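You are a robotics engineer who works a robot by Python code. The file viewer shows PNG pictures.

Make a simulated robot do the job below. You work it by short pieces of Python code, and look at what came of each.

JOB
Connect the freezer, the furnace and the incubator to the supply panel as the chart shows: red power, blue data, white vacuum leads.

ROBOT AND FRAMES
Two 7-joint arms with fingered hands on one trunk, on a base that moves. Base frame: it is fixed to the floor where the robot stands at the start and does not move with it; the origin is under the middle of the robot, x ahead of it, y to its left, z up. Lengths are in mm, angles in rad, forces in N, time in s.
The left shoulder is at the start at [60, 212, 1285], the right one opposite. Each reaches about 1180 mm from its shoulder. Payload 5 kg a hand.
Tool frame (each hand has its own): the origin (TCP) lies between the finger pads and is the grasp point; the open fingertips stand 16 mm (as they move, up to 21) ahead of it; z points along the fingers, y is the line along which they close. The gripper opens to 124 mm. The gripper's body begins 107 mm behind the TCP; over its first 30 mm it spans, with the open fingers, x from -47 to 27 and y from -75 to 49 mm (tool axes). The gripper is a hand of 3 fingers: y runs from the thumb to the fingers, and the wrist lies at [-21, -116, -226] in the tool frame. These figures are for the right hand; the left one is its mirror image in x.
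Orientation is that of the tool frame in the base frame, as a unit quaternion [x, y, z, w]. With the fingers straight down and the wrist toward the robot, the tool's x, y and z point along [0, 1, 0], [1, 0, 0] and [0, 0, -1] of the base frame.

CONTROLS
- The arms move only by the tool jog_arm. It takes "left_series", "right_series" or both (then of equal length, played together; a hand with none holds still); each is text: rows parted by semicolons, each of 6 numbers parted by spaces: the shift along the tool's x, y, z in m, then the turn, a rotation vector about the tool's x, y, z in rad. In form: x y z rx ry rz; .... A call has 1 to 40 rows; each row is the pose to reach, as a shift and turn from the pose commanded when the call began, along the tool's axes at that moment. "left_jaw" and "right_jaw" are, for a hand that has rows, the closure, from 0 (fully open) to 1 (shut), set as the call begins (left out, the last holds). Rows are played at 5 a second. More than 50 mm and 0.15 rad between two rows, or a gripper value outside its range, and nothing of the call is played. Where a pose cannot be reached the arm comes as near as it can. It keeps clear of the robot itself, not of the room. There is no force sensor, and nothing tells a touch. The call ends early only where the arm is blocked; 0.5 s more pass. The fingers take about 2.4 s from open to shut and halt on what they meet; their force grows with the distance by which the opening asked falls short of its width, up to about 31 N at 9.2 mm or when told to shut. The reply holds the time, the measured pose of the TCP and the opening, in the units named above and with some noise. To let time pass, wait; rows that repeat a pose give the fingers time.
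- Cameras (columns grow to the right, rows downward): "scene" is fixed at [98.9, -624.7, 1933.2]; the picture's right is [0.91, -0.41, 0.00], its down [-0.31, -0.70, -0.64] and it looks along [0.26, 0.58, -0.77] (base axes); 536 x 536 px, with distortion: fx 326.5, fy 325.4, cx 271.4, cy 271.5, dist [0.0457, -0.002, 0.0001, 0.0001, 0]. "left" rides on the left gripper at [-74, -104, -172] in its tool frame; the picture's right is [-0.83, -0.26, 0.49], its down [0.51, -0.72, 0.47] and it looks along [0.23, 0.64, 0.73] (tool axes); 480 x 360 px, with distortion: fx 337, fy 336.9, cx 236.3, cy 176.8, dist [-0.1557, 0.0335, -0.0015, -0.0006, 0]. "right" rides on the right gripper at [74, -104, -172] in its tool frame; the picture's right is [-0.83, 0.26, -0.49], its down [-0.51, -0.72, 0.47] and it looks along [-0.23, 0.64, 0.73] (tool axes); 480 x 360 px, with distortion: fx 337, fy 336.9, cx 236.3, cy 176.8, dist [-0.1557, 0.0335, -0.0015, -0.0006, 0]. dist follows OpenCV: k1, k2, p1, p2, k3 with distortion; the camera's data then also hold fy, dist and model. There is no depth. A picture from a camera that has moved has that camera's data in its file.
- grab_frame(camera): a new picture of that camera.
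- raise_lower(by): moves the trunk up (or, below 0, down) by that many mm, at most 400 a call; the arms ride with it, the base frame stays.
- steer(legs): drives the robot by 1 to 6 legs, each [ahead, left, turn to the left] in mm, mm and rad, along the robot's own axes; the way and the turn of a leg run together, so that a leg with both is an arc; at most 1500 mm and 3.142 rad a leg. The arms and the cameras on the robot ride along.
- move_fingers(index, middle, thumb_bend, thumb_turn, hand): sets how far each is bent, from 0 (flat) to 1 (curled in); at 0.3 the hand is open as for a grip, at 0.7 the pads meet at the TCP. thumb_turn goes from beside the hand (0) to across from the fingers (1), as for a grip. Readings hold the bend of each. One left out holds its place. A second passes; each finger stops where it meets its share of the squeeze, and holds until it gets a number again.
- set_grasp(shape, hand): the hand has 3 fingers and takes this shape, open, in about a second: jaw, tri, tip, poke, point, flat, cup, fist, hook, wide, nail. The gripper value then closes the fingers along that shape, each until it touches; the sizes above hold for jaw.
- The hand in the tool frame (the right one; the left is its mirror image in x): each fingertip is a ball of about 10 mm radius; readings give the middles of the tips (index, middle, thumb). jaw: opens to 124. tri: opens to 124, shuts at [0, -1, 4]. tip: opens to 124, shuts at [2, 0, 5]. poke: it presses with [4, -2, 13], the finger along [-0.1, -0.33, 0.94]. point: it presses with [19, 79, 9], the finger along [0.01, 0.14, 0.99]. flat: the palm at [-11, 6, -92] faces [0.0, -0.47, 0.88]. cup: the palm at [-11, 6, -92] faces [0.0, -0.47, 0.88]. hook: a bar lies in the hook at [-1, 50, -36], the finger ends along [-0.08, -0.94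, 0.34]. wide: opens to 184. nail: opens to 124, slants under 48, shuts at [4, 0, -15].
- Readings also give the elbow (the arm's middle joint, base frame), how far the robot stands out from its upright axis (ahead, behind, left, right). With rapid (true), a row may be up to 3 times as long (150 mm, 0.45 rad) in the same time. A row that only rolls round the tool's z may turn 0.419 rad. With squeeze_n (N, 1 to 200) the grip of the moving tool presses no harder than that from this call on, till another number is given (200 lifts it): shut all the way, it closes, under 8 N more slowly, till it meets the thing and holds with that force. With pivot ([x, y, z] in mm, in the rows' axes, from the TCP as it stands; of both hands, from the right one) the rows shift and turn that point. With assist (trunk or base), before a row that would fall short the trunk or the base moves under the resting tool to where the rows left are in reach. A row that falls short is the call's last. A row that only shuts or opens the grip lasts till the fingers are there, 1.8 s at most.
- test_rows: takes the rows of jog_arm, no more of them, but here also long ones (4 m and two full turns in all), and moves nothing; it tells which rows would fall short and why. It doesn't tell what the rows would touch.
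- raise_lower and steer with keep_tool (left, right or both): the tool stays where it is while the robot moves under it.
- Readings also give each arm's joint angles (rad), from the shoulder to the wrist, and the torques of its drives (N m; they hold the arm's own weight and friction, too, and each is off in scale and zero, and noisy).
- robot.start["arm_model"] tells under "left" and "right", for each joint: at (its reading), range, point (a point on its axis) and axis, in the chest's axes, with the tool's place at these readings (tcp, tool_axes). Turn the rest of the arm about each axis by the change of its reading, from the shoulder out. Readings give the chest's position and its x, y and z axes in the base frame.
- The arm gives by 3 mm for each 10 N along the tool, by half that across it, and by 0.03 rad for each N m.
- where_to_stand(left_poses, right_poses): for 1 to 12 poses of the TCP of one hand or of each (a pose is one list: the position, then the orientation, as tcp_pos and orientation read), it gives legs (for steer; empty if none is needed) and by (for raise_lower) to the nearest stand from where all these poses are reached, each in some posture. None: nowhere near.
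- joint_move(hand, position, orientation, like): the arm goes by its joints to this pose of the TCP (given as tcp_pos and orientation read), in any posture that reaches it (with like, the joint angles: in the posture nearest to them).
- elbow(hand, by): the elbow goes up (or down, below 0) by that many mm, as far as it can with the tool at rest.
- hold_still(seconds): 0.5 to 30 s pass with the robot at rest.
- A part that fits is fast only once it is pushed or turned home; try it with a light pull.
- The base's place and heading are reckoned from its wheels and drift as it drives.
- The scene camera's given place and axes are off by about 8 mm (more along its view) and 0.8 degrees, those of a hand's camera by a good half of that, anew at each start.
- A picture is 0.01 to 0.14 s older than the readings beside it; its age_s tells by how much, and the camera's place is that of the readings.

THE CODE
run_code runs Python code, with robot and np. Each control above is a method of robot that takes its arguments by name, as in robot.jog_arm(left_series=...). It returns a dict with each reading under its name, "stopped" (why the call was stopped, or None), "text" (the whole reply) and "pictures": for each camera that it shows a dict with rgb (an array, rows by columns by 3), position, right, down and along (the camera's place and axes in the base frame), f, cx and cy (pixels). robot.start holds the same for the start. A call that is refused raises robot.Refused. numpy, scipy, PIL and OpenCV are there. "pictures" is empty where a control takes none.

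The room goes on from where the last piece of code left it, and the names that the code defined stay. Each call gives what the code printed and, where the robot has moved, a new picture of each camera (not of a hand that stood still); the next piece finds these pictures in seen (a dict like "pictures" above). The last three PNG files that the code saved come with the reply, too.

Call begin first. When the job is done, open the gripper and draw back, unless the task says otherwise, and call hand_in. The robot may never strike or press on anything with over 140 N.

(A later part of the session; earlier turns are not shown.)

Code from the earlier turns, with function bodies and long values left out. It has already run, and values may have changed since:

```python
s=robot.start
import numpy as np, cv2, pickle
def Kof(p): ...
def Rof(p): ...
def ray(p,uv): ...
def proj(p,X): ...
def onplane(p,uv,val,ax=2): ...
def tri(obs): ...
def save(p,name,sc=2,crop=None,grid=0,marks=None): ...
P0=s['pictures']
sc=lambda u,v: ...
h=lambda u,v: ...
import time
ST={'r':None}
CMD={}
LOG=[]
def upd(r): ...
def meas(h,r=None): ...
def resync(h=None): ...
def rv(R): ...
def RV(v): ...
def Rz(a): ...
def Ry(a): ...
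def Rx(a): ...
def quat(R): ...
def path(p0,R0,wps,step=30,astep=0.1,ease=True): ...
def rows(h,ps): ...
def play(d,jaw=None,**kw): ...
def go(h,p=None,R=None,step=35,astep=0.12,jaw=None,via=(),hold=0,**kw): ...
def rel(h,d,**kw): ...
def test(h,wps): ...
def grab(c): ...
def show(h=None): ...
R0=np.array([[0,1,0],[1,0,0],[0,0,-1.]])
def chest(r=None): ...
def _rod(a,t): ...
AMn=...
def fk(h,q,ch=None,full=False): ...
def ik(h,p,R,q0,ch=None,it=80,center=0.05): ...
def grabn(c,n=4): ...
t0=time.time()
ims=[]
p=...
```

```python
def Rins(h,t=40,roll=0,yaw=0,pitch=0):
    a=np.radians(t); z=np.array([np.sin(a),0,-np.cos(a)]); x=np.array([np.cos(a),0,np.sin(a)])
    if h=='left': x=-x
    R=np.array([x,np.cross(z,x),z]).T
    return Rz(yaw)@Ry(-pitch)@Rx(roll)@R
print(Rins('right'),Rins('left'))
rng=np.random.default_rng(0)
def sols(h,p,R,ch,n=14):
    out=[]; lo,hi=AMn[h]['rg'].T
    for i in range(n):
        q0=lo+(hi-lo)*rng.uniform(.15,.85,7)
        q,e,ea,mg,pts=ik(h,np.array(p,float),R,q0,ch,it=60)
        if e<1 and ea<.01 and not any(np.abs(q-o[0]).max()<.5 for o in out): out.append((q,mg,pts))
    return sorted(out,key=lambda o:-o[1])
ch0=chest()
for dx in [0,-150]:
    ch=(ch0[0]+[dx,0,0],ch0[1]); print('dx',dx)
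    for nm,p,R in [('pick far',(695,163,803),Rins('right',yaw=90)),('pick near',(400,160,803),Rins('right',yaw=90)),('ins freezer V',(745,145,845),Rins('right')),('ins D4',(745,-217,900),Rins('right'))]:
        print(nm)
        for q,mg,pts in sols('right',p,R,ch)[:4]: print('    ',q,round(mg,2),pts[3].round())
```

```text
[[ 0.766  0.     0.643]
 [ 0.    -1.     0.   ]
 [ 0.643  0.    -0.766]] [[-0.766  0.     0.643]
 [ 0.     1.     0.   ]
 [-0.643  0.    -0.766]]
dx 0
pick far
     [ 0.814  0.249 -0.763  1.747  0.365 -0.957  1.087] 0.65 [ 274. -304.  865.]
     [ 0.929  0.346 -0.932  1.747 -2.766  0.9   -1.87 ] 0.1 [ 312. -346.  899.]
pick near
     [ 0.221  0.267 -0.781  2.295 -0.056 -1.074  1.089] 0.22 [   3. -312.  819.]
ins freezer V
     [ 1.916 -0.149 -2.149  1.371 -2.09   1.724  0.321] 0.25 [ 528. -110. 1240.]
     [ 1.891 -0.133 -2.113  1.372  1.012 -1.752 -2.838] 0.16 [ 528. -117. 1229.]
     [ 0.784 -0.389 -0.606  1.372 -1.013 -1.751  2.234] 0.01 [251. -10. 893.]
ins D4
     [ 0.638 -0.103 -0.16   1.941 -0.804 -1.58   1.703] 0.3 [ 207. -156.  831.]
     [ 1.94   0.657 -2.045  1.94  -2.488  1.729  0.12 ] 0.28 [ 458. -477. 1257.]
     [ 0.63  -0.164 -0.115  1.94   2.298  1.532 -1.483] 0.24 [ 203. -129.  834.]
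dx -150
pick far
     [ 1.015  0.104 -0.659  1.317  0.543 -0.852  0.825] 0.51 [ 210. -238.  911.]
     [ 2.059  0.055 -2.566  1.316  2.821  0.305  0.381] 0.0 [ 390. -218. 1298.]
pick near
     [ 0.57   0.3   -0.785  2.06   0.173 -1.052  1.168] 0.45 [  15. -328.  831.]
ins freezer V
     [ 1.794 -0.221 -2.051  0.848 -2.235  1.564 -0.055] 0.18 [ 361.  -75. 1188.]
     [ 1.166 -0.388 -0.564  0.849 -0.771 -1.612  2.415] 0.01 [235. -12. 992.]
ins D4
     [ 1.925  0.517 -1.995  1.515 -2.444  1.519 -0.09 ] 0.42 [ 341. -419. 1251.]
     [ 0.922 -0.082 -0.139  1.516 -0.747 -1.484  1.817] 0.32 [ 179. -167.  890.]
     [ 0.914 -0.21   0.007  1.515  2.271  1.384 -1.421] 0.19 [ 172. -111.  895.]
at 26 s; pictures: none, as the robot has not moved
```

```python
def sweep(h,p,R,ch,q0,n=40):
    # walk along the null space from a solution, ignoring limits
    m=AMn[h]; lo,hi=m['rg'].T; res=[]
    for sg in [1,-1]:
        q=np.array(q0,float); prev=None
        for i in range(n):
            for k in range(6 if i else 40):
                pp,RR,J,pts=fk(h,q,ch,True); e=np.r_[(np.array(p)-pp)/300,rv(R@RR.T)]; J=J.copy(); J[:3]/=300
                dq=J.T@np.linalg.solve(J@J.T+1e-4*np.eye(6),e); q=q+dq*min(1,.3/(np.abs(dq).max()+1e-9))
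            if np.linalg.norm(e)<.01: res.append((sg*i,q.copy(),np.min(np.minimum(q-lo,hi-q)),pts[3].copy()))
            v=np.linalg.svd(J)[2][-1]
            if prev is None: v=v*np.sign(v[2])*sg
            elif v@prev<0: v=-v
            prev=v; q=q+0.12*v
    return sorted(res,key=lambda r:r[0])
for dx in [0,-120]:
  ch=(ch0[0]+[dx,0,0],ch0[1]); print('dx',dx)
  for nm,p,R in [('pick far',(695,163,803),Rins('right',yaw=90)),('pick near',(400,160,803),Rins('right',yaw=90))]+[('ins fz roll%d'%a,(745,145,845),Rins('right',roll=a)) for a in (0,25,45)]+[('ins P1 roll%d'%a,(745,-75,955),Rins('right',roll=a)) for a in (0,25)]:
    res=[r for r in sweep('right',p,R,ch,[1.0,0.2,-0.9,1.6,0.2,-1.2,1.5]) if r[2]>0.05]
    print(nm)
    for r in res[::max(1,len(res)//4)]: print('    ',r[1],round(r[2],2),r[3].round())
```

```text
dx 0
pick far
     [ 1.991  0.27  -2.345  1.747 -0.016 -0.621  2.946] 0.06 [ 529. -313. 1270.]
     [ 1.591  0.477 -1.799  1.747  0.245 -0.677  2.182] 0.77 [ 467. -399. 1114.]
     [ 1.095  0.435 -1.158  1.747  0.37  -0.83   1.505] 0.77 [ 359. -383.  950.]
     [ 0.72   0.137 -0.613  1.747  0.343 -1.011  0.912] 0.54 [ 239. -256.  842.]
pick near
     [ 1.788  0.268 -2.359  2.295 -0.141 -1.305  2.883] 0.12 [ 516. -313. 1175.]
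     [ 1.23   0.56  -1.797  2.295 -0.166 -1.205  2.23 ] 0.22 [ 368. -435.  993.]
     [ 0.613  0.514 -1.176  2.295 -0.128 -1.119  1.615] 0.22 [ 166. -417.  865.]
     [ 0.162  0.205 -0.722  2.295 -0.04  -1.07   0.986] 0.22 [ -25. -285.  818.]
     [-0.171 -0.345 -0.383  2.295  0.086 -1.087  0.202] 0.06 [-152.  -36.  891.]
ins fz roll0
     [ 0.963 -0.203 -0.885  1.372 -0.644 -1.953  2.425] 0.05 [327. -87. 905.]
     [ 0.925 -0.235 -0.83   1.372 -0.72  -1.919  2.381] 0.09 [312. -73. 900.]
     [ 0.925 -0.235 -0.83   1.372 -0.72  -1.919  2.381] 0.09 [312. -73. 900.]
     [ 0.888 -0.27  -0.774  1.372 -0.795 -1.882  2.34 ] 0.12 [297. -59. 896.]
     [ 0.852 -0.307 -0.718  1.372 -0.869 -1.842  2.302] 0.09 [281. -43. 893.]
     [ 0.817 -0.347 -0.662  1.372 -0.942 -1.798  2.266] 0.05 [266. -27. 892.]
ins fz roll25
     [ 1.115  0.046 -1.062  1.58   0.007 -1.865  2.896] 0.11 [ 388. -201.  935.]
     [ 0.983 -0.043 -0.892  1.58  -0.201 -1.849  2.719] 0.16 [ 342. -162.  899.]
     [ 0.864 -0.156 -0.728  1.58  -0.407 -1.796  2.545] 0.21 [ 295. -113.  878.]
     [ 0.792 -0.244 -0.621  1.58  -0.541 -1.74   2.434] 0.16 [264. -75. 872.]
ins fz roll45
     [ 0.981  0.097 -0.887  1.697  0.099 -1.643  2.938] 0.06 [ 343. -229.  897.]
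     [ 0.893  0.017 -0.768  1.697 -0.014 -1.648  2.81 ] 0.19 [ 310. -194.  875.]
     [ 0.815 -0.075 -0.655  1.697 -0.129 -1.639  2.68 ] 0.32 [ 279. -153.  861.]
     [ 0.745 -0.176 -0.546  1.697 -0.243 -1.614  2.55 ] 0.23 [ 248. -109.  855.]
     [ 0.713 -0.23  -0.493  1.697 -0.3   -1.596  2.486] 0.17 [233. -85. 855.]
     [ 0.657 -0.344 -0.388  1.697 -0.41  -1.549  2.359] 0.06 [207. -37. 862.]
ins P1 roll0
     [ 0.819 -0.056 -0.514  1.87  -0.789 -1.914  1.91 ] 0.09 [ 284. -166.  862.]
     [ 0.79  -0.111 -0.466  1.87  -0.848 -1.865  1.862] 0.14 [ 271. -142.  859.]
     [ 0.763 -0.168 -0.418  1.87  -0.906 -1.813  1.817] 0.19 [ 258. -116.  858.]
     [ 0.737 -0.227 -0.37   1.87  -0.961 -1.757  1.775] 0.17 [246. -90. 859.]
     [ 0.714 -0.289 -0.323  1.87  -1.014 -1.699  1.736] 0.11 [234. -63. 862.]
ins P1 roll25
     [ 1.281  0.524 -1.05   1.975  0.395 -1.915  2.927] 0.08 [ 404. -423. 1025.]
     [ 1.179  0.465 -0.922  1.975  0.285 -1.953  2.81 ] 0.05 [ 386. -400.  987.]
     [ 0.802 -0.044 -0.356  1.975 -0.394 -1.915  2.089] 0.09 [ 279. -177.  859.]
     [ 0.763 -0.163 -0.266  1.975 -0.512 -1.856  1.961] 0.15 [ 261. -124.  857.]
     [ 0.734 -0.289 -0.177  1.975 -0.624 -1.781  1.84 ] 0.11 [244. -68. 865.]
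dx -120
pick far
     [ 1.97   0.203 -2.335  1.415  0.028 -0.351  2.932] 0.07 [ 414. -282. 1260.]
     [ 1.708  0.356 -1.89   1.415  0.447 -0.433  2.105] 0.68 [ 382. -345. 1155.]
     [ 1.297  0.356 -1.254  1.415  0.597 -0.652  1.398] 0.76 [ 308. -346. 1007.]
     [ 0.954  0.115 -0.645  1.415  0.496 -0.89   0.851] 0.52 [ 217. -244.  894.]
pick near
     [ 1.924  0.297 -2.359  2.114 -0.079 -1.014  2.931] 0.07 [ 404. -327. 1238.]
     [ 1.407  0.56  -1.779  2.114  0.012 -0.993  2.244] 0.4 [ 295. -435. 1052.]
     [ 0.827  0.504 -1.145  2.114  0.093 -1.023  1.606] 0.4 [ 135. -413.  895.]
     [ 0.405  0.185 -0.661  2.114  0.137 -1.088  0.981] 0.4 [ -28. -277.  811.]
ins fz roll0
     [ 1.543 -0.121 -1.542  0.983  0.339 -1.794  2.919] 0.08 [ 369. -117. 1091.]
     [ 1.431 -0.136 -1.337  0.983  0.096 -1.82   2.798] 0.19 [ 348. -111. 1051.]
     [ 1.325 -0.172 -1.134  0.984 -0.149 -1.817  2.674] 0.19 [ 322.  -97. 1017.]
     [ 1.226 -0.23  -0.931  0.984 -0.394 -1.784  2.553] 0.17 [293. -74. 990.]
     [ 1.138 -0.308 -0.728  0.984 -0.636 -1.723  2.443] 0.09 [263. -43. 971.]
ins fz roll25
     [ 1.362  0.023 -1.187  1.231  0.247 -1.638  2.948] 0.05 [ 342. -188. 1022.]
     [ 1.24  -0.042 -0.981  1.231  0.035 -1.659  2.8  ] 0.2 [ 309. -161.  982.]
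     [ 1.132 -0.131 -0.78   1.231 -0.18  -1.649  2.649] 0.27 [ 275. -123.  952.]
     [ 1.04  -0.242 -0.582  1.231 -0.394 -1.605  2.501] 0.16 [240. -77. 934.]
     [ 0.991 -0.326 -0.451  1.231 -0.535 -1.558  2.407] 0.08 [217. -42. 931.]
ins fz roll45
     [ 1.198  0.074 -0.937  1.36   0.258 -1.456  2.929] 0.07 [ 299. -217.  966.]
     [ 1.119  0.007 -0.796  1.36   0.139 -1.478  2.818] 0.18 [ 275. -188.  941.]
     [ 1.049 -0.072 -0.66   1.36   0.017 -1.487  2.705] 0.3 [ 251. -154.  923.]
     [ 0.989 -0.16  -0.527  1.36  -0.106 -1.482  2.59 ] 0.24 [ 228. -117.  912.]
     [ 0.963 -0.207 -0.461  1.36  -0.168 -1.474  2.532] 0.19 [216. -97. 909.]
     [ 0.92  -0.306 -0.33   1.36  -0.291 -1.447  2.419] 0.1 [196. -55. 909.]
ins P1 roll0
     [ 1.755  0.371 -1.633  1.54   0.557 -1.85   2.943] 0.06 [ 388. -351. 1185.]
     [ 1.507  0.345 -1.284  1.54   0.233 -1.947  2.697] 0.06 [ 358. -340. 1087.]
     [ 1.106  0.071 -0.654  1.54  -0.465 -1.886  2.154] 0.12 [ 273. -223.  939.]
     [ 0.998 -0.112 -0.419  1.54  -0.736 -1.756  1.958] 0.25 [ 235. -143.  912.]
ins P1 roll25
     [ 1.531  0.492 -1.252  1.643  0.56  -1.67   2.938] 0.06 [ 342. -406. 1109.]
     [ 1.285  0.37  -0.892  1.643  0.283 -1.783  2.686] 0.22 [ 308. -357. 1014.]
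     [ 1.102  0.172 -0.574  1.643 -0.03  -1.819  2.395] 0.19 [ 270. -274.  942.]
     [ 1.004 -0.026 -0.343  1.643 -0.291 -1.781  2.154] 0.23 [ 240. -186.  911.]
     [ 0.946 -0.308 -0.059  1.643 -0.601 -1.646  1.872] 0.09 [208. -63. 915.]
at 26 s; pictures: none, as the robot has not moved
```

```python
for dx,dy in [(-100,300),(-100,450)]:
  ch=(ch0[0]+[dx,dy,0],ch0[1]); print('dx,dy',dx,dy)
  for nm,p,R in [('pick far',(695,163,803),Rins('right',yaw=90)),('pick near',(400,160,803),Rins('right',yaw=90)),('pick yaw130',(500,160,803),Rins('right',yaw=130))]+[('ins fz roll%d'%a,(745,145,845),Rins('right',roll=a)) for a in (0,25)]+[('ins P1 roll%d'%a,(745,-75,955),Rins('right',roll=a)) for a in (0,)]+[('ins D4',(745,-217,900),Rins('right'))]:
    res=[r for r in sweep('right',p,R,ch,[1.0,0.4,-0.9,1.6,0.2,-1.2,1.5]) if r[2]>0.1]
    print(nm)
    for r in res[::max(1,len(res)//3)]: print('    ',r[1],round(r[2],2),r[3].round())
print('left',s['left_joint angles'])
ch=(ch0[0]+[-100,-450,0],ch0[1])
for nm,p,R in [('pick far',(695,-300,803),Rins('left',yaw=-90)),('ins',(745,-325,845),Rins('left'))]:
    print(nm)
    for q,mg,pts in sols('left',p,R,ch)[:4]: print('    ',q,round(mg,2),pts[3].round())
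```

```text
dx,dy -100 300
pick far
     [ 1.915  0.772 -2.219  1.566 -0.305 -0.096  2.851] 0.15 [ 322. -224. 1243.]
     [ 1.668  0.856 -1.834  1.566  0.98  -0.188  1.366] 0.73 [ 282. -249. 1175.]
     [ 0.863  0.599 -0.542  1.567  1.02  -0.817  0.583] 0.95 [ 169. -165.  936.]
pick near
     [ 1.938  1.101 -2.454  2.242 -0.469 -0.537  2.73 ] 0.11 [ 196. -327. 1250.]
     [ 0.93   1.233 -1.28   2.242  0.164 -0.465  1.825] 0.27 [  66. -351. 1125.]
     [ 0.17   0.809 -0.28   2.242  0.735 -0.755  0.862] 0.27 [ -82. -250.  948.]
pick yaw130
     [ 1.851  0.949 -2.133  1.724  2.721 -0.431 -0.736] 0.14 [ 260. -282. 1230.]
     [ 1.221  0.997 -1.271  1.724  1.989 -0.709 -0.235] 0.79 [ 179. -294. 1096.]
     [ 0.685  0.658 -0.396  1.724  1.498 -1.229 -0.126] 0.78 [ 101. -192.  923.]
ins fz roll0
     [ 1.509  0.497 -1.516  1.562  0.32  -1.761  2.891] 0.11 [ 353. -108. 1092.]
     [ 1.161  0.395 -1.001  1.562 -0.094 -1.801  2.53 ] 0.21 [287. -67. 970.]
     [ 0.931  0.18  -0.598  1.562 -0.468 -1.709  2.207] 0.3 [227.  23. 891.]
     [ 0.786 -0.188 -0.16   1.562 -0.878 -1.44   1.874] 0.21 [170. 184. 864.]
ins fz roll25
     [ 1.28   0.59  -1.126  1.654  0.395 -1.533  2.856] 0.15 [ 291. -150. 1032.]
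     [ 1.003  0.395 -0.678  1.654  0.104 -1.616  2.53 ] 0.39 [239. -74. 930.]
     [ 0.858  0.148 -0.353  1.654 -0.171 -1.606  2.224] 0.4 [201.  31. 874.]
     [ 0.796 -0.206  0.01   1.654 -0.495 -1.478  1.859] 0.2 [175. 187. 867.]
ins P1 roll0
     [ 1.92   0.883 -1.867  1.743  0.583 -1.506  2.88 ] 0.12 [ 290. -258. 1258.]
     [ 1.248  0.803 -0.934  1.743  0.188 -1.691  2.432] 0.32 [ 240. -235. 1067.]
     [ 0.901  0.356 -0.235  1.743 -0.326 -1.651  1.86 ] 0.36 [208. -70. 906.]
ins D4
     [ 1.982  0.998 -2.079  1.612  0.553 -1.208  2.88 ] 0.12 [ 246. -296. 1271.]
     [ 1.161  0.96  -0.906  1.612  0.236 -1.398  2.415] 0.59 [ 182. -286. 1085.]
     [ 0.815  0.395 -0.     1.612 -0.269 -1.386  1.733] 0.62 [172. -95. 895.]
dx,dy -100 450
pick far
     [ 1.769  0.987 -1.993  1.449  2.683 -0.176 -0.335] 0.18 [ 243. -142. 1212.]
     [ 1.13   0.963 -1.021  1.449  1.651 -0.51   0.312] 1.06 [ 173. -136. 1075.]
     [ 0.753  0.365  0.08   1.449  0.996 -1.208  0.085] 0.77 [149.  66. 879.]
     [ 1.174 -0.29   1.093  1.449  0.116 -1.67  -0.628] 0.11 [300. 346. 962.]
pick near
     [ 1.982  1.435 -2.425  2.112 -0.754 -0.132  2.853] 0.14 [  49. -231. 1259.]
     [ 0.838  1.472 -1.203  2.112  0.422 -0.104  1.603] 0.4 [   6. -233. 1218.]
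     [-0.059  1.026 -0.001  2.112  1.253 -0.563  0.483] 0.4 [-117. -170. 1047.]
     [ 0.515 -0.267  0.855  2.112  0.692 -1.891 -0.357] 0.12 [ 38. 339. 822.]
pick yaw130
     [ 1.799  1.124 -2.057  1.581  2.734 -0.705 -0.879] 0.13 [ 190. -178. 1228.]
     [ 1.123  1.132 -1.136  1.581  2.213 -0.898 -0.543] 0.65 [ 126. -180. 1120.]
     [ 0.656  0.832 -0.315  1.581  1.731 -1.287 -0.359] 0.72 [  77. -107.  974.]
ins fz roll0
     [ 1.551  0.745 -1.577  1.631  0.358 -1.581  2.867] 0.14 [ 304.  -59. 1132.]
     [ 1.064  0.599 -0.847  1.631 -0.051 -1.649  2.434] 0.36 [232.  -8. 976.]
     [ 0.81   0.231 -0.29   1.631 -0.476 -1.525  1.983] 0.48 [179. 140. 869.]
ins fz roll25
     [ 1.424  0.864 -1.333  1.667  0.575 -1.289  2.871] 0.13 [ 253. -102. 1117.]
     [ 0.955  0.617 -0.587  1.667  0.266 -1.478  2.45 ] 0.53 [198. -21. 959.]
     [ 0.798  0.176 -0.055  1.667 -0.126 -1.513  1.949] 0.49 [177. 158. 864.]
ins P1 roll0
     [ 2.177  1.002 -2.235  1.656  0.644 -1.195  2.866] 0.14 [ 241. -149. 1321.]
     [ 1.272  1.019 -0.973  1.656  0.323 -1.435  2.404] 0.57 [ 185. -153. 1123.]
     [ 0.867  0.425  0.005  1.656 -0.23  -1.469  1.686] 0.54 [189.  42. 912.]
ins D4
     [ 2.158  1.046 -2.38   1.42   0.627 -0.888  2.839] 0.16 [ 222. -162. 1308.]
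     [ 0.932  0.92  -0.443  1.42   0.196 -1.189  2.08 ] 0.82 [ 142. -132. 1041.]
     [ 1.217 -0.078  0.977  1.42  -0.597 -0.926  0.803] 0.32 [324. 247. 972.]
left [2.213, 0.812, -1.347, 2.066, 1.293, -1.634, 1.215]
pick far
     [ 0.936  0.697 -0.695  1.561  1.092 -0.716  0.642] 0.95 [180.  52. 971.]
     [ 1.316  0.87  -1.316  1.561 -1.956  0.402 -2.23 ] 0.77 [ 232.  106. 1088.]
     [ 0.82  -0.193  0.436  1.561 -2.678  1.439  3.002] 0.0 [ 184. -314.  867.]
ins
     [ 1.897  0.355 -2.086  1.533 -2.392  1.583  0.101] 0.42 [ 418. -100. 1233.]
     [ 0.832 -0.08  -0.347  1.533 -0.766 -1.572  2.012] 0.32 [ 191. -288.  867.]
     [ 0.79  -0.241 -0.166  1.533  2.209  1.436 -1.249] 0.16 [ 170. -357.  870.]
at 26 s; pictures: none, as the robot has not moved
```

```python
resync()
go('right',(600,-380,1150),R0,jaw=0.7)
r=upd(robot.steer(legs=[[-120,0,0]])); resync(); show()
Rt=Rins('right',45,yaw=60)
q,e,ea,mg,pts=ik('right',np.array([480,-200,1130.]),Rt,[1.2,0.8,-1.1,1.9,0.3,-1.0,1.9]); print(q,e,mg,pts[3])
```

```text
left pos [ 537.4  112.2 1278.7] err [0. 0. 0.] aerr [0. 0. 0.] open 123.8 q [2.211, 0.813, -1.349, 2.066, 1.292, -1.632, 1.215] elbow [280.4, 537.8, 1376.9]
right pos [ 481.3 -379.2 1151.2] err [0. 0. 0.] aerr [0. 0. 0.] open 35.1 q [0.08, 1.831, 0.412, 2.22, -1.813, 1.033, -2.251] elbow [15.1, -670.7, 1405.6]
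t 30.7 chest [-79.5, 0.5, 1293.2] base [-123.9, -1.3, -0.005]
[ 0.942  1.187 -0.46   2.493  0.735 -1.237  1.892] 5.084229945850415e-13 0.02036597681795138 [  66.86  -648.761 1135.886]
at 31 s; pictures: scene, right, left
```

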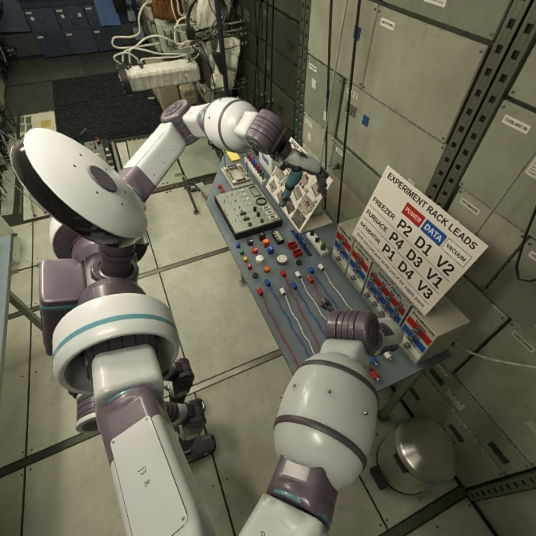

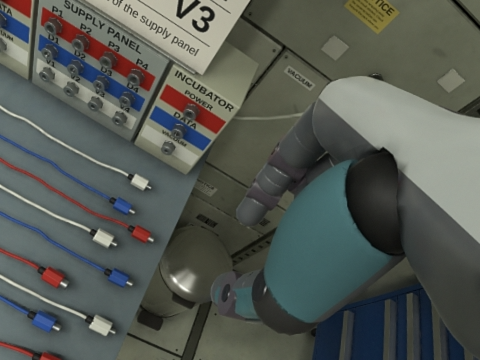

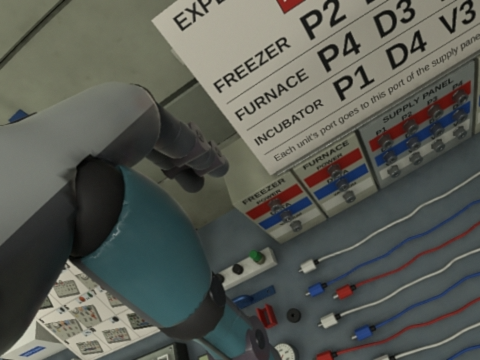

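```python
Rt=Rins('right',45,yaw=20); pt=np.array([540,-380,1120.])
q,e,ea,mg,pts=ik('right',pt,Rt,[1.2,0.8,-1.1,1.9,0.3,-1.0,1.9]); print(q,e,mg,pts[3])
def jm(h,p,R,like=None):
    a=dict(hand=h,position=[float(x) for x in p],orientation=quat(R))
    if like is not None: a['like']=[float(x) for x in like]
    r=upd(robot.joint_move(**a)); CMD[h]=(np.array(p,float),R); return r
try:
    r=jm('right',pt,Rt,q); print(r['text'][:300]); show()
except robot.Refused as ex: print('refused',ex)
```

```text
[ 0.755  0.973 -0.171  2.367  0.361 -1.715  2.026] 1.1368683772161603e-13 0.14628843319400087 [  67.682 -603.226 1040.626]
time: 37.5
left_tcp_pos: [537.0, 112.3, 1279.0]
left_orientation: [0.708, 0.707, 0.0, -0.001]
left_opening: 123.8
left_shape: jaw
left_bend: [0.3, 0.3, 0.3, 0.97]
left_fingertips: [[-9.4, 71.2, 4.5], [16.9, 71.8, 5.1], [-0.4, -72.2, 2.6]]
left_joint angles: [2.211, 0.812, -1.349, 2.066, 1.293, -1.63
left pos [ 537.   112.3 1279. ] err [-0.4  0.1  0.3] aerr [0. 0. 0.] open 123.8 q [2.211, 0.812, -1.349, 2.066, 1.293, -1.634, 1.215] elbow [280.4, 537.8, 1376.9]
right pos [ 540.4 -380.6 1120. ] err [ 0.4 -0.6  0. ] aerr [ 0.001  0.002 -0.   ] open 35.6 q [0.958, 1.237, -0.497, 2.368, 0.48, -1.592, 2.299] elbow [57.7, -657.9, 1156.3]
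t 37.5 chest [-80.0, 0.5, 1293.1] base [-123.9, -1.3, -0.005]
at 38 s; pictures: scene, right
```

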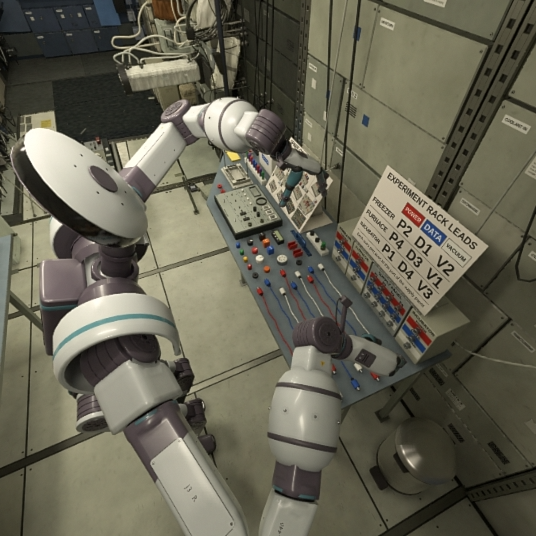

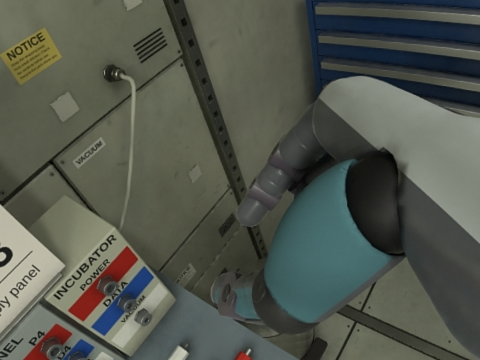

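```python
CAMT={'right':(np.array([74,-104,-172.]),Rof(dict(right=[-.83,.26,-.49],down=[-.51,-.72,.47],along=[-.23,.64,.73]))),
      'left':(np.array([-74,-104,-172.]),Rof(dict(right=[-.83,-.26,.49],down=[.51,-.72,.47],along=[.23,.64,.73])))}
def vcam(h,p,R):
    c=dict(P0[h]); t,Rc=CAMT[h]; c['position']=np.array(p,float)+R@t; M=R@Rc; c['right'],c['down'],c['along']=M.T; return c
pr=np.array([520,-300,980.]); Rr=Rins('right',45,yaw=0)
pl=np.array([520,-20,1000.]); Rl=Rz(-80)@Ry(-25)@R0
c=vcam('left',pl,Rl); print(c['position'],proj(c,[pr,pr+Rr@[0,0,-100],pr+Rr@[-21,-116,-226]]))
print(test('right',[(pr,Rr)])); print(test('left',[(pl,Rl)]))
print(pl+Rl@[21,-116,-226], pl+Rl@[0,91,0])
```

```text
[ 418.134  131.56  1111.933] [[265.245 109.037]
 [283.89   34.32 ]
 [350.357 -92.796]]
every row is in reach
right fingertips at the last pose, as now bent (base frame): [[524.0, -328.0, 977.0], [471.0, -296.0, 1011.0], [522.0, -271.0, 978.0]]
every row is in reach
left fingertips at the last pose, as now bent (base frame): [[522.0, -87.0, 1026.0], [546.0, -83.0, 1025.0], [508.0, 43.0, 968.0]]
[ 505.84   181.242 1155.802] [ 534.321 -101.221 1038.458]
at 38 s; pictures: scene
```

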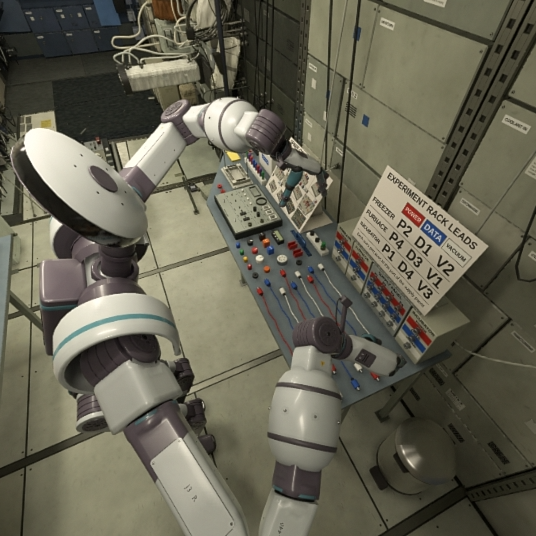

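```python
upd(robot.set_grasp(shape='tip',hand='left'))
go('right',pr,Rr,jaw=0.82)
pl=np.array([540,-20,1060.]); Rl=Rz(-72)@Ry(-35)@R0
c=vcam('left',pl,Rl); print(c['position'],proj(c,[pr,pr+Rr@[0,0,-100],pr+Rr@[-21,-116,-226]]))
print(test('left',[(pl,Rl)]))
go('left',pl,Rl,jaw=0.82); show()
p=grabn('left',3); save(p,'a.png',4,(200,0,480,280),grid=20,marks=proj(p,[pr]))
```

```text
[ 412.81   131.982 1141.242] [[343.325 155.32 ]
 [367.566  84.384]
 [444.91  -27.972]]
every row is in reach
left fingertips at the last pose, as now bent (base frame): [[556.0, -78.0, 1098.0], [540.0, 17.0, 1103.0], [521.0, 34.0, 1017.0]]
left pos [ 540.3  -19.5 1060. ] err [0.3 0.5 0. ] aerr [-0.004 -0.001  0.004] open 22.7 q [1.639, 0.915, -1.398, 1.995, 1.887, -0.358, -0.567] elbow [244.3, 570.5, 1187.9]
right pos [ 520.3 -299.3  980.3] err [0.3 0.7 0.3] aerr [0.001 0.001 0.003] open 20.6 q [1.293, 0.988, -1.227, 2.314, 0.216, -2.009, 2.84] elbow [174.0, -593.3, 1114.0]
t 44.5 chest [-79.4, 0.5, 1293.2] base [-123.8, -1.3, -0.005]
at 45 s; pictures: scene, right, left, a.png
```

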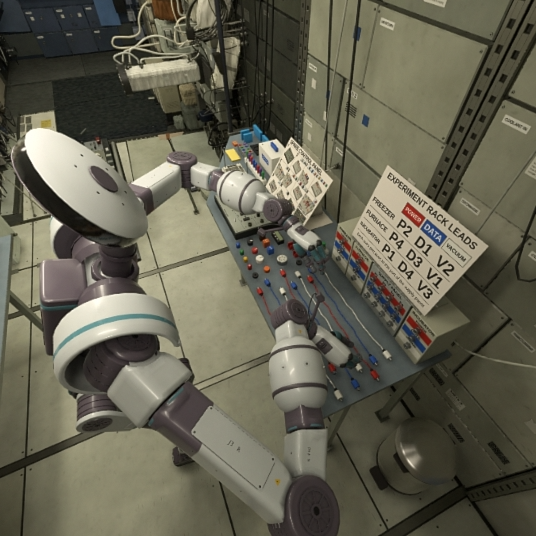

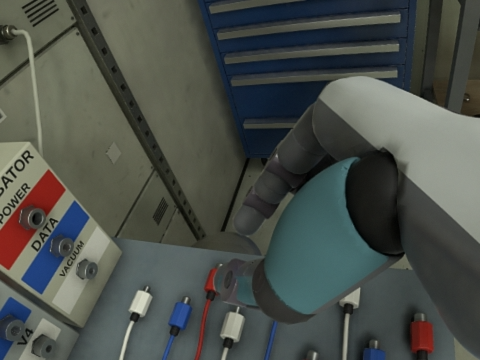

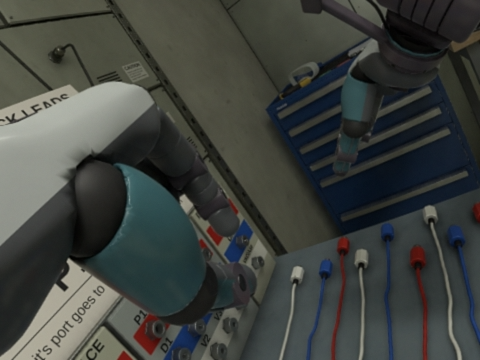

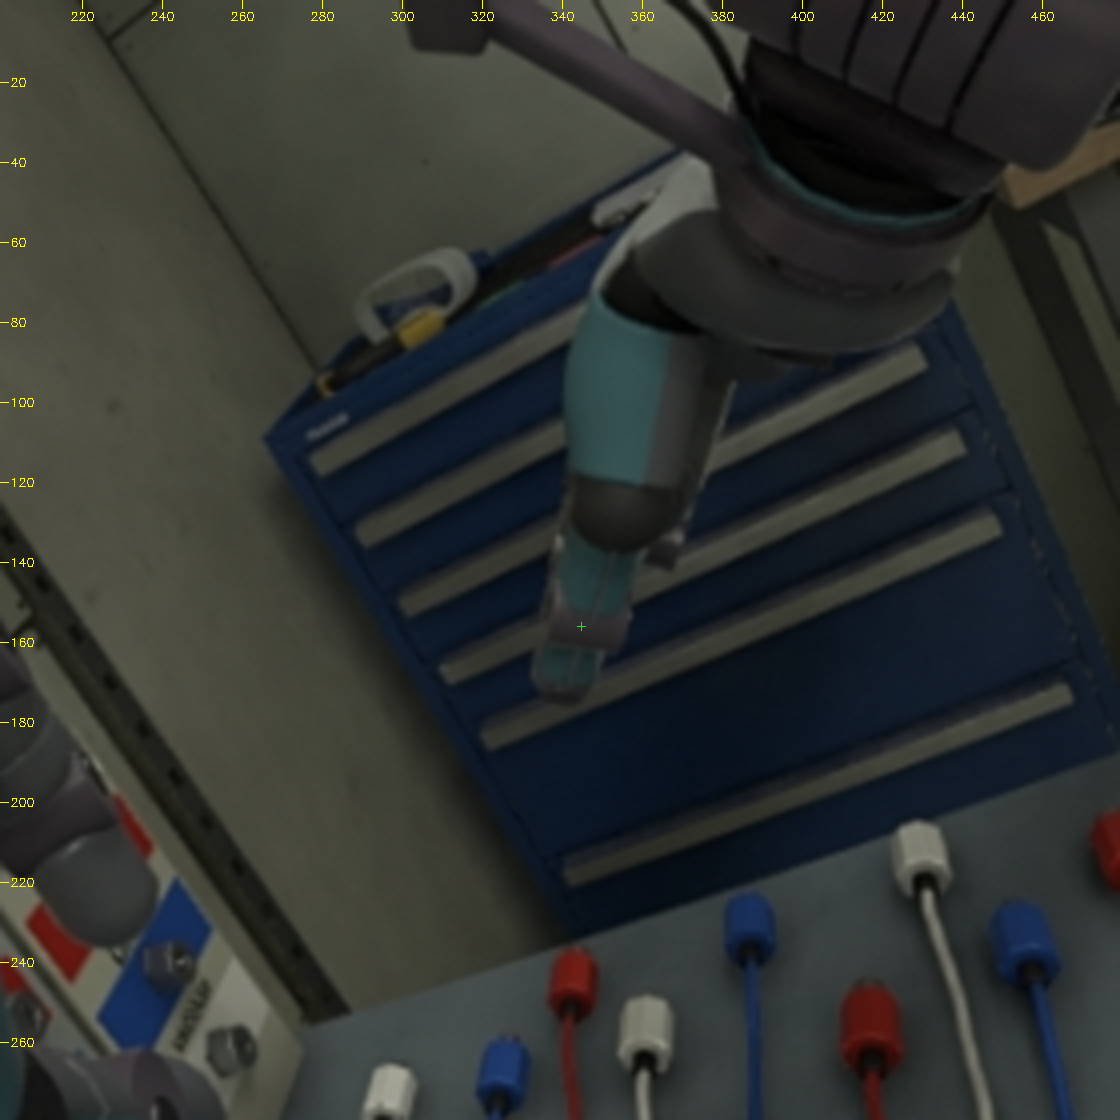

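```python
pr=np.array([520,-260,930.]); Rr=Rins('right',45,yaw=100)
print(test('right',[(pr,Rr)]))
go('right',pr,Rr); show()
p=grabn('left',3)
pts=[pr+Rr@np.array([0,y,z]) for y in (-60,-40,-20,0,20,40,60) for z in (0,-20,-40,-60,-80)]
save(p,'a.png',5,(240,40,480,260),grid=20,marks=proj(p,pts))
```

```text
every row is in reach
right fingertips at the last pose, as now bent (base frame): [[539.0, -252.0, 928.0], [525.0, -309.0, 961.0], [498.0, -261.0, 927.0]]
left pos [ 540.1  -19.8 1059.9] err [ 0.1  0.2 -0.1] aerr [-0.006  0.     0.003] open 22.7 q [1.642, 0.916, -1.4, 1.997, 1.883, -0.358, -0.56] elbow [244.3, 570.5, 1187.9]
right pos [ 520.4 -259.6  929.2] err [ 0.4  0.4 -0.8] aerr [-0.001  0.003 -0.001] open 20.6 q [1.566, 1.325, -1.56, 1.913, 2.051, -0.387, 0.183] elbow [78.0, -667.7, 1222.8]
t 49.1 chest [-77.2, 1.6, 1291.7] base [-123.8, -1.3, -0.005]
at 49 s; pictures: scene, right, a.png
```

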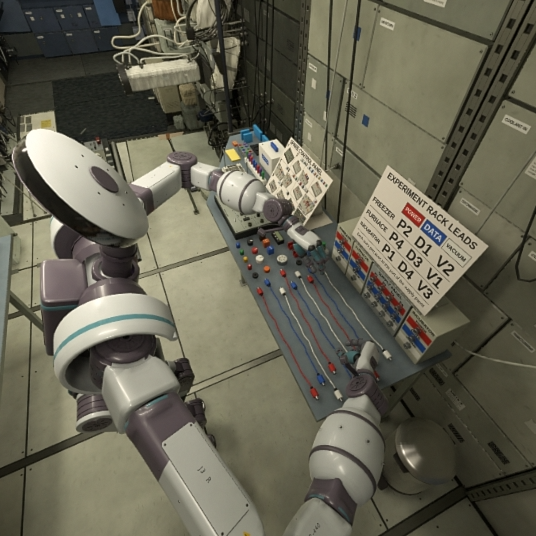

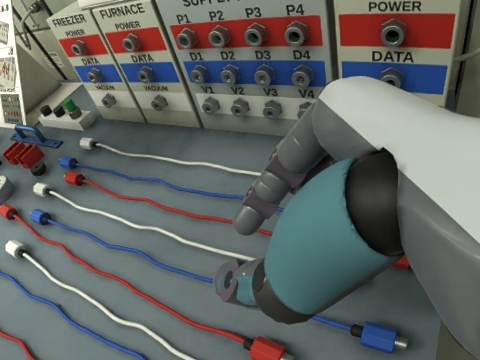

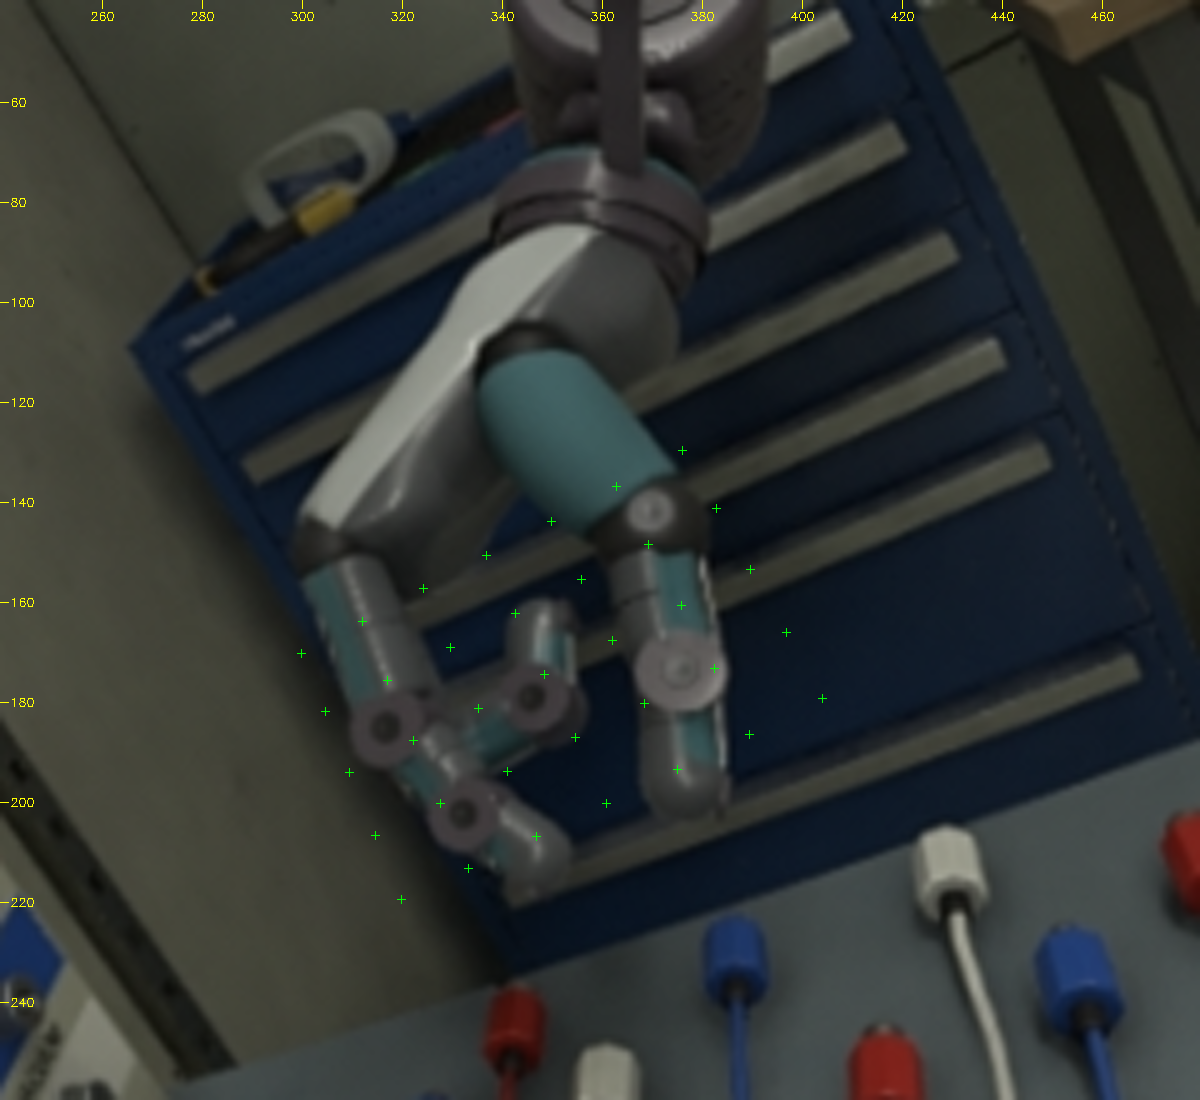

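```python
go('left',(480,300,1180),Rz(-20)@R0)
CAL=[]
views=[((560,-260,930),Rins('right',45,yaw=100)),
((640,-200,930),Rins('right',40,yaw=80)),
((640,-60,930),Rins('right',40,yaw=80)),
((640,80,930),Rins('right',40,yaw=85)),
((660,20,900),Rins('right',38,yaw=50)),
((680,-150,900),Rins('right',38,yaw=40)),
((690,-300,900),Rins('right',38,yaw=25)),
((690,-330,900),Rins('right',38,yaw=0)),
((690,-330,950),Rins('right',38,yaw=10,roll=30)),
((600,-330,1000),Rins('right',20,yaw=70))]
for p,R in views:
    t=test('right',[(p,R)])
    if not t.startswith('every'): print('skip',p,t[:200]); continue
    go('right',p,R); upd(robot.hold_still(seconds=0.5)); c=grabn('right',3); CAL.append(c)
    pp,RR=meas('right'); print(p,pp-p,RR.T@(c['position']-pp),R.T@(c['position']-p),ST['r']['right_joint angles'])
def sheet(ps,name,n=3,sc=1):
    ims=[p['rgb'] if isinstance(p,dict) else p for p in ps]; ims+=[ims[0]*0]*(-len(ims)%n)
    save(np.vstack([np.hstack(ims[i:i+n]) for i in range(0,len(ims),n)]),name,sc)
sheet(CAL,'a.png')
```

```text
(560, -260, 930) [ 0.   0.7 -0.1] [  74.116 -103.964 -170.918] [  74.647 -103.636 -170.436] [1.543, 1.25, -1.52, 1.806, 2.089, -0.424, 0.143]
(640, -200, 930) [ 1.4  1.1 -1.4] [  73.825 -103.946 -172.581] [  74.107 -102.998 -170.44 ] [1.642, 1.096, -1.583, 1.869, 0.852, -0.48, 1.55]
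(640, -60, 930) [-0.2  1.2 -0.1] [  73.779 -104.927 -171.056] [  74.758 -105.57  -170.025] [1.564, 0.878, -1.485, 1.906, 0.611, -0.702, 1.791]
(640, 80, 930) [ 0.1  0.7 -0.4] [  74.881 -106.357 -171.83 ] [  75.951 -105.479 -171.243] [1.573, 0.63, -1.491, 1.82, 0.576, -0.789, 1.819]
(660, 20, 900) [ 0.2 -1.2 -0.5] [  75.182 -106.028 -171.511] [  73.965 -106.047 -171.143] [1.433, 0.56, -1.398, 1.868, 0.234, -1.351, 2.285]
(680, -150, 900) [-1.   0.8  0.7] [  75.205 -103.724 -170.578] [  74.386 -105.048 -171.703] [1.405, 0.805, -1.342, 1.908, 0.269, -1.292, 2.325]
(690, -300, 900) [ 0.2 -1.   1. ] [  73.05  -107.43  -170.972] [  73.849 -105.435 -172.376] [1.384, 0.951, -1.3, 1.869, 0.3, -1.325, 2.424]
(690, -330, 900) [-0.3 -0.2 -0.3] [  74.435 -103.873 -171.587] [  74.319 -103.3   -171.628] [1.374, 0.824, -1.246, 1.782, 0.29, -1.709, 2.658]
(690, -330, 950) [-0.3 -0.5  1.9] [  71.971 -105.849 -170.529] [  72.771 -106.931 -171.935] [1.335, 1.009, -1.031, 1.819, 0.791, -1.306, 2.532]
(600, -330, 1000) [-0.1 -0.8 -0.1] [  75.967 -103.712 -173.106] [  74.931 -104.004 -173.112] [1.456, 1.241, -1.154, 2.016, 0.899, -1.026, 1.349]
at 77 s; pictures: scene, right, left, a.png
```

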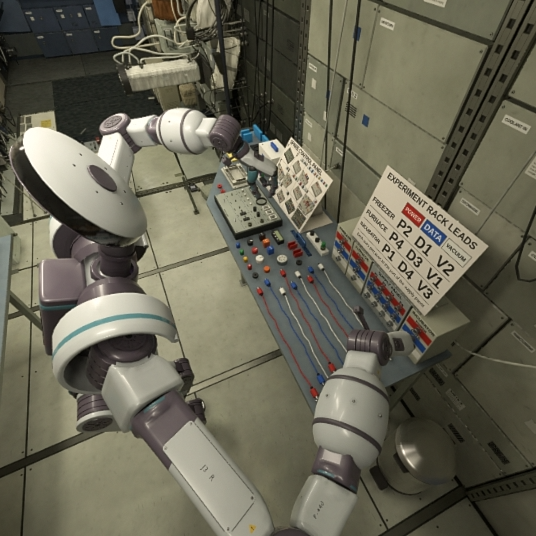

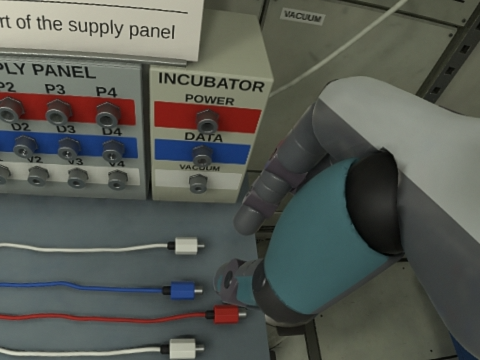

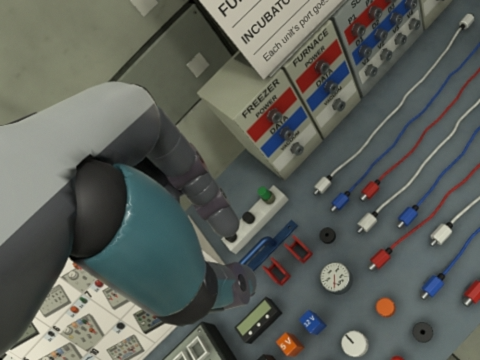

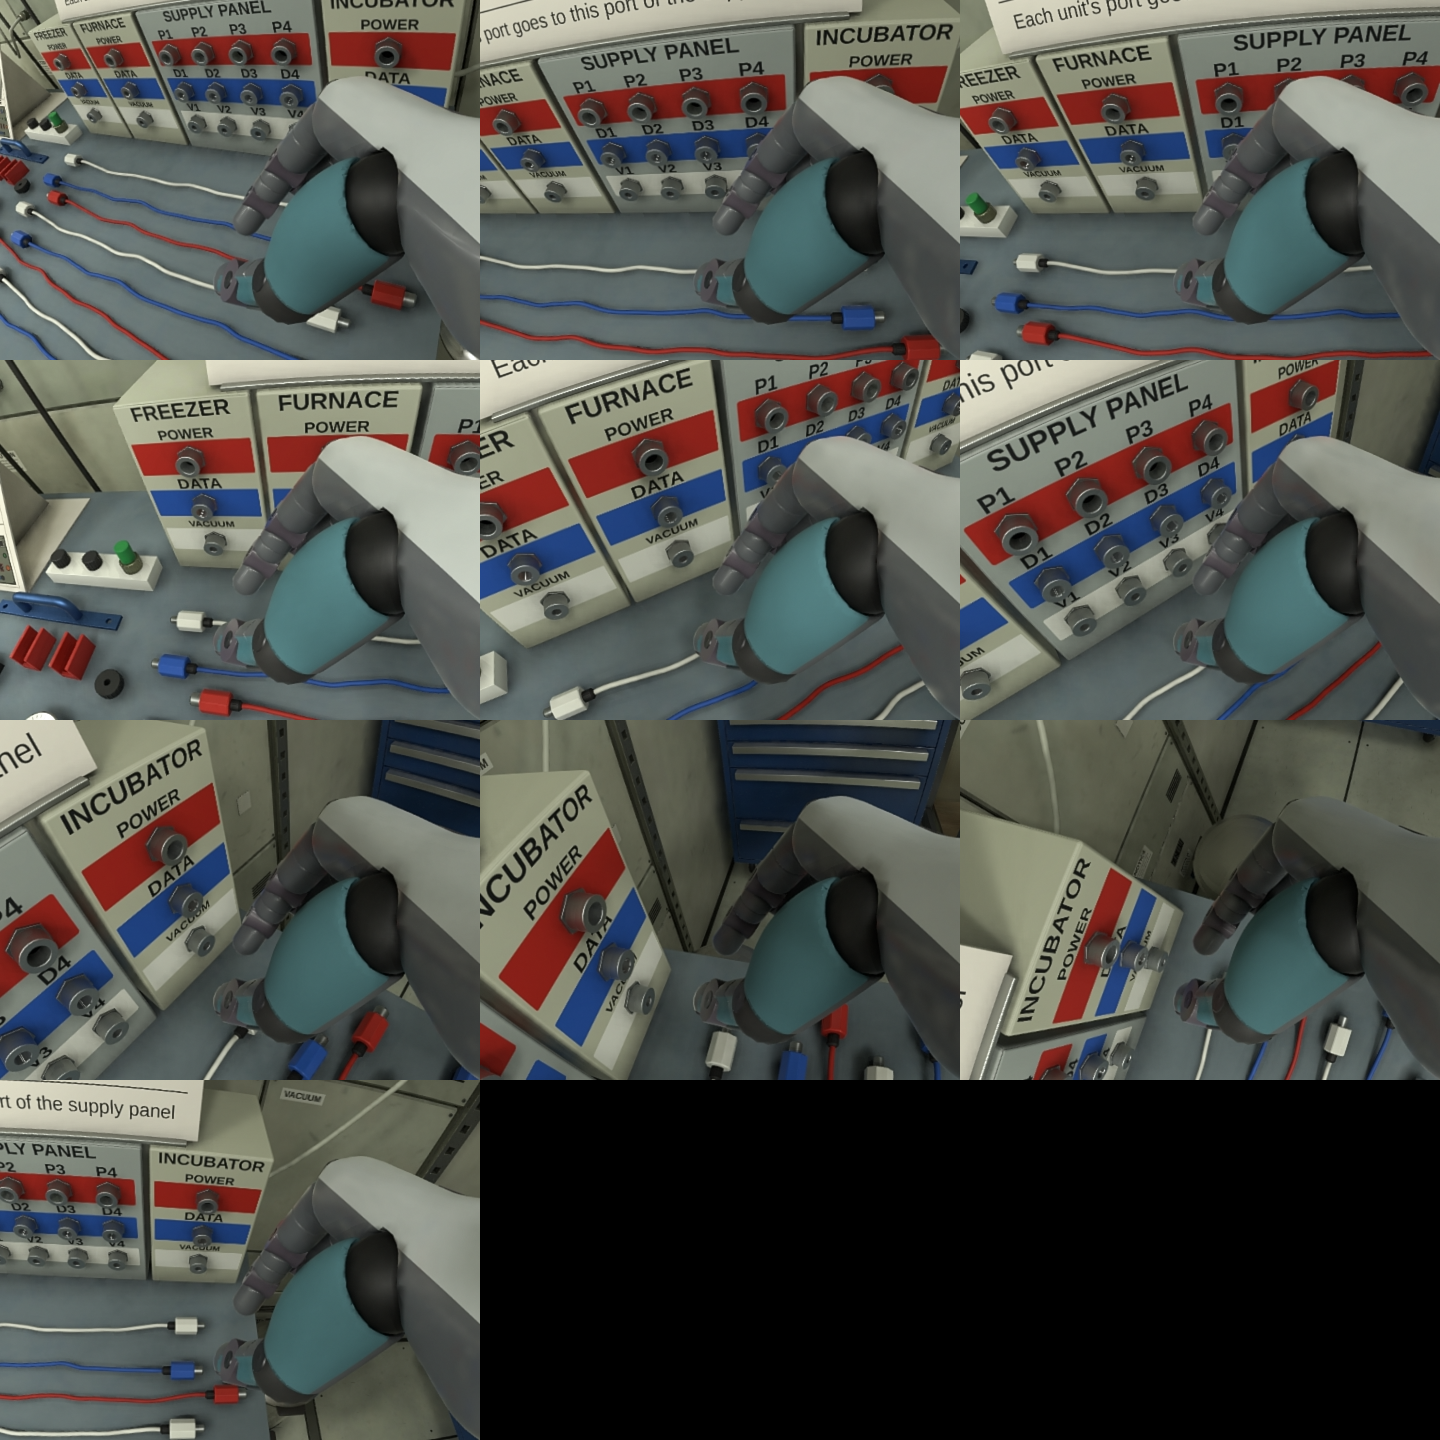

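```python
go('right',(520,-520,1100),Rins('right',30,yaw=60))
views=[((600,180,1020),Rins('left',20,yaw=-70)),
((600,100,930),Rins('left',45,yaw=-100)),
((640,30,930),Rins('left',40,yaw=-80)),
((640,-110,930),Rins('left',40,yaw=-80)),
((640,-250,930),Rins('left',40,yaw=-85)),
((660,-170,900),Rins('left',38,yaw=-55)),
((680,-20,900),Rins('left',38,yaw=-40)),
((690,110,900),Rins('left',38,yaw=-25)),
((690,150,900),Rins('left',38,yaw=-5)),
((690,150,950),Rins('left',38,yaw=-10,roll=-30)),
((600,50,1020),Rins('left',20,yaw=-70))]
for p,R in views:
    t=test('left',[(p,R)])
    if not t.startswith('every'): print('skip',p,t[:200]); continue
    go('left',p,R); upd(robot.hold_still(seconds=0.5)); c=grabn('left',3); CAL.append(c)
    pp,RR=meas('left'); print(p,pp-p,RR.T@(c['position']-pp),R.T@(c['position']-p),ST['r']['left_joint angles'])
sheet(CAL[10:],'a.png'); pickle.dump(CAL,open('cal.pkl','wb'))
```

```text
(600, 180, 1020) [-0.9 -1.2 -0.6] [ -73.265 -104.152 -173.318] [ -73.701 -105.815 -172.283] [1.871, 1.028, -1.585, 2.103, 0.817, -1.159, 1.71]
(600, 100, 930) [-0.8 -0.4  0.2] [ -73.37  -104.429 -171.854] [ -73.616 -106.278 -171.043] [1.74, 0.993, -1.73, 1.834, 1.461, -0.295, 0.901]
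(640, 30, 930) [-1.7 -1.3 -0.8] [ -73.517 -101.285 -172.553] [ -73.493 -104.192 -170.825] [1.541, 0.824, -1.459, 1.906, 0.571, -0.75, 1.82]
(640, -110, 930) [-0.6 -0.3  0.5] [ -73.7  -103.11 -171.73] [ -73.393 -105.009 -171.562] [1.534, 0.562, -1.45, 1.831, 0.466, -0.918, 1.927]
(640, -250, 930) [-0.9 -2.2  1.8] [ -71.674 -103.811 -172.238] [ -74.766 -105.366 -171.845] [1.557, 0.302, -1.47, 1.646, 0.478, -0.93, 1.899]
(660, -170, 900) [-0.2 -1.6 -1. ] [ -74.201 -103.49  -173.292] [ -74.39  -105.207 -171.445] [1.468, 0.295, -1.436, 1.7, 0.225, -1.377, 2.274]
(680, -20, 900) [-0.1  0.4  0.7] [ -73.718 -103.892 -170.147] [ -73.301 -103.654 -171.154] [1.428, 0.482, -1.377, 1.798, 0.206, -1.496, 2.384]
(690, 110, 900) [-1.  -0.6  0.8] [ -73.244 -102.398 -172.792] [ -72.428 -103.    -174.374] [1.395, 0.618, -1.316, 1.833, 0.209, -1.606, 2.492]
(690, 150, 900) [-1.6 -0.7 -0.1] [ -75.588 -103.975 -171.453] [ -73.902 -104.877 -172.461] [1.372, 0.541, -1.26, 1.747, 0.194, -1.871, 2.658]
(690, 150, 950) [-2.  -0.5 -0.3] [ -76.127 -103.158 -172.288] [ -73.275 -104.604 -172.806] [1.29, 0.684, -0.965, 1.855, 0.586, -1.581, 2.656]
(600, 50, 1020) [-1.8  0.2 -0.5] [ -73.764 -101.825 -172.842] [ -72.274 -104.132 -172.483] [1.559, 0.733, -1.229, 2.07, 0.665, -1.468, 1.7]
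at 107 s; pictures: scene, right, left, a.png
```

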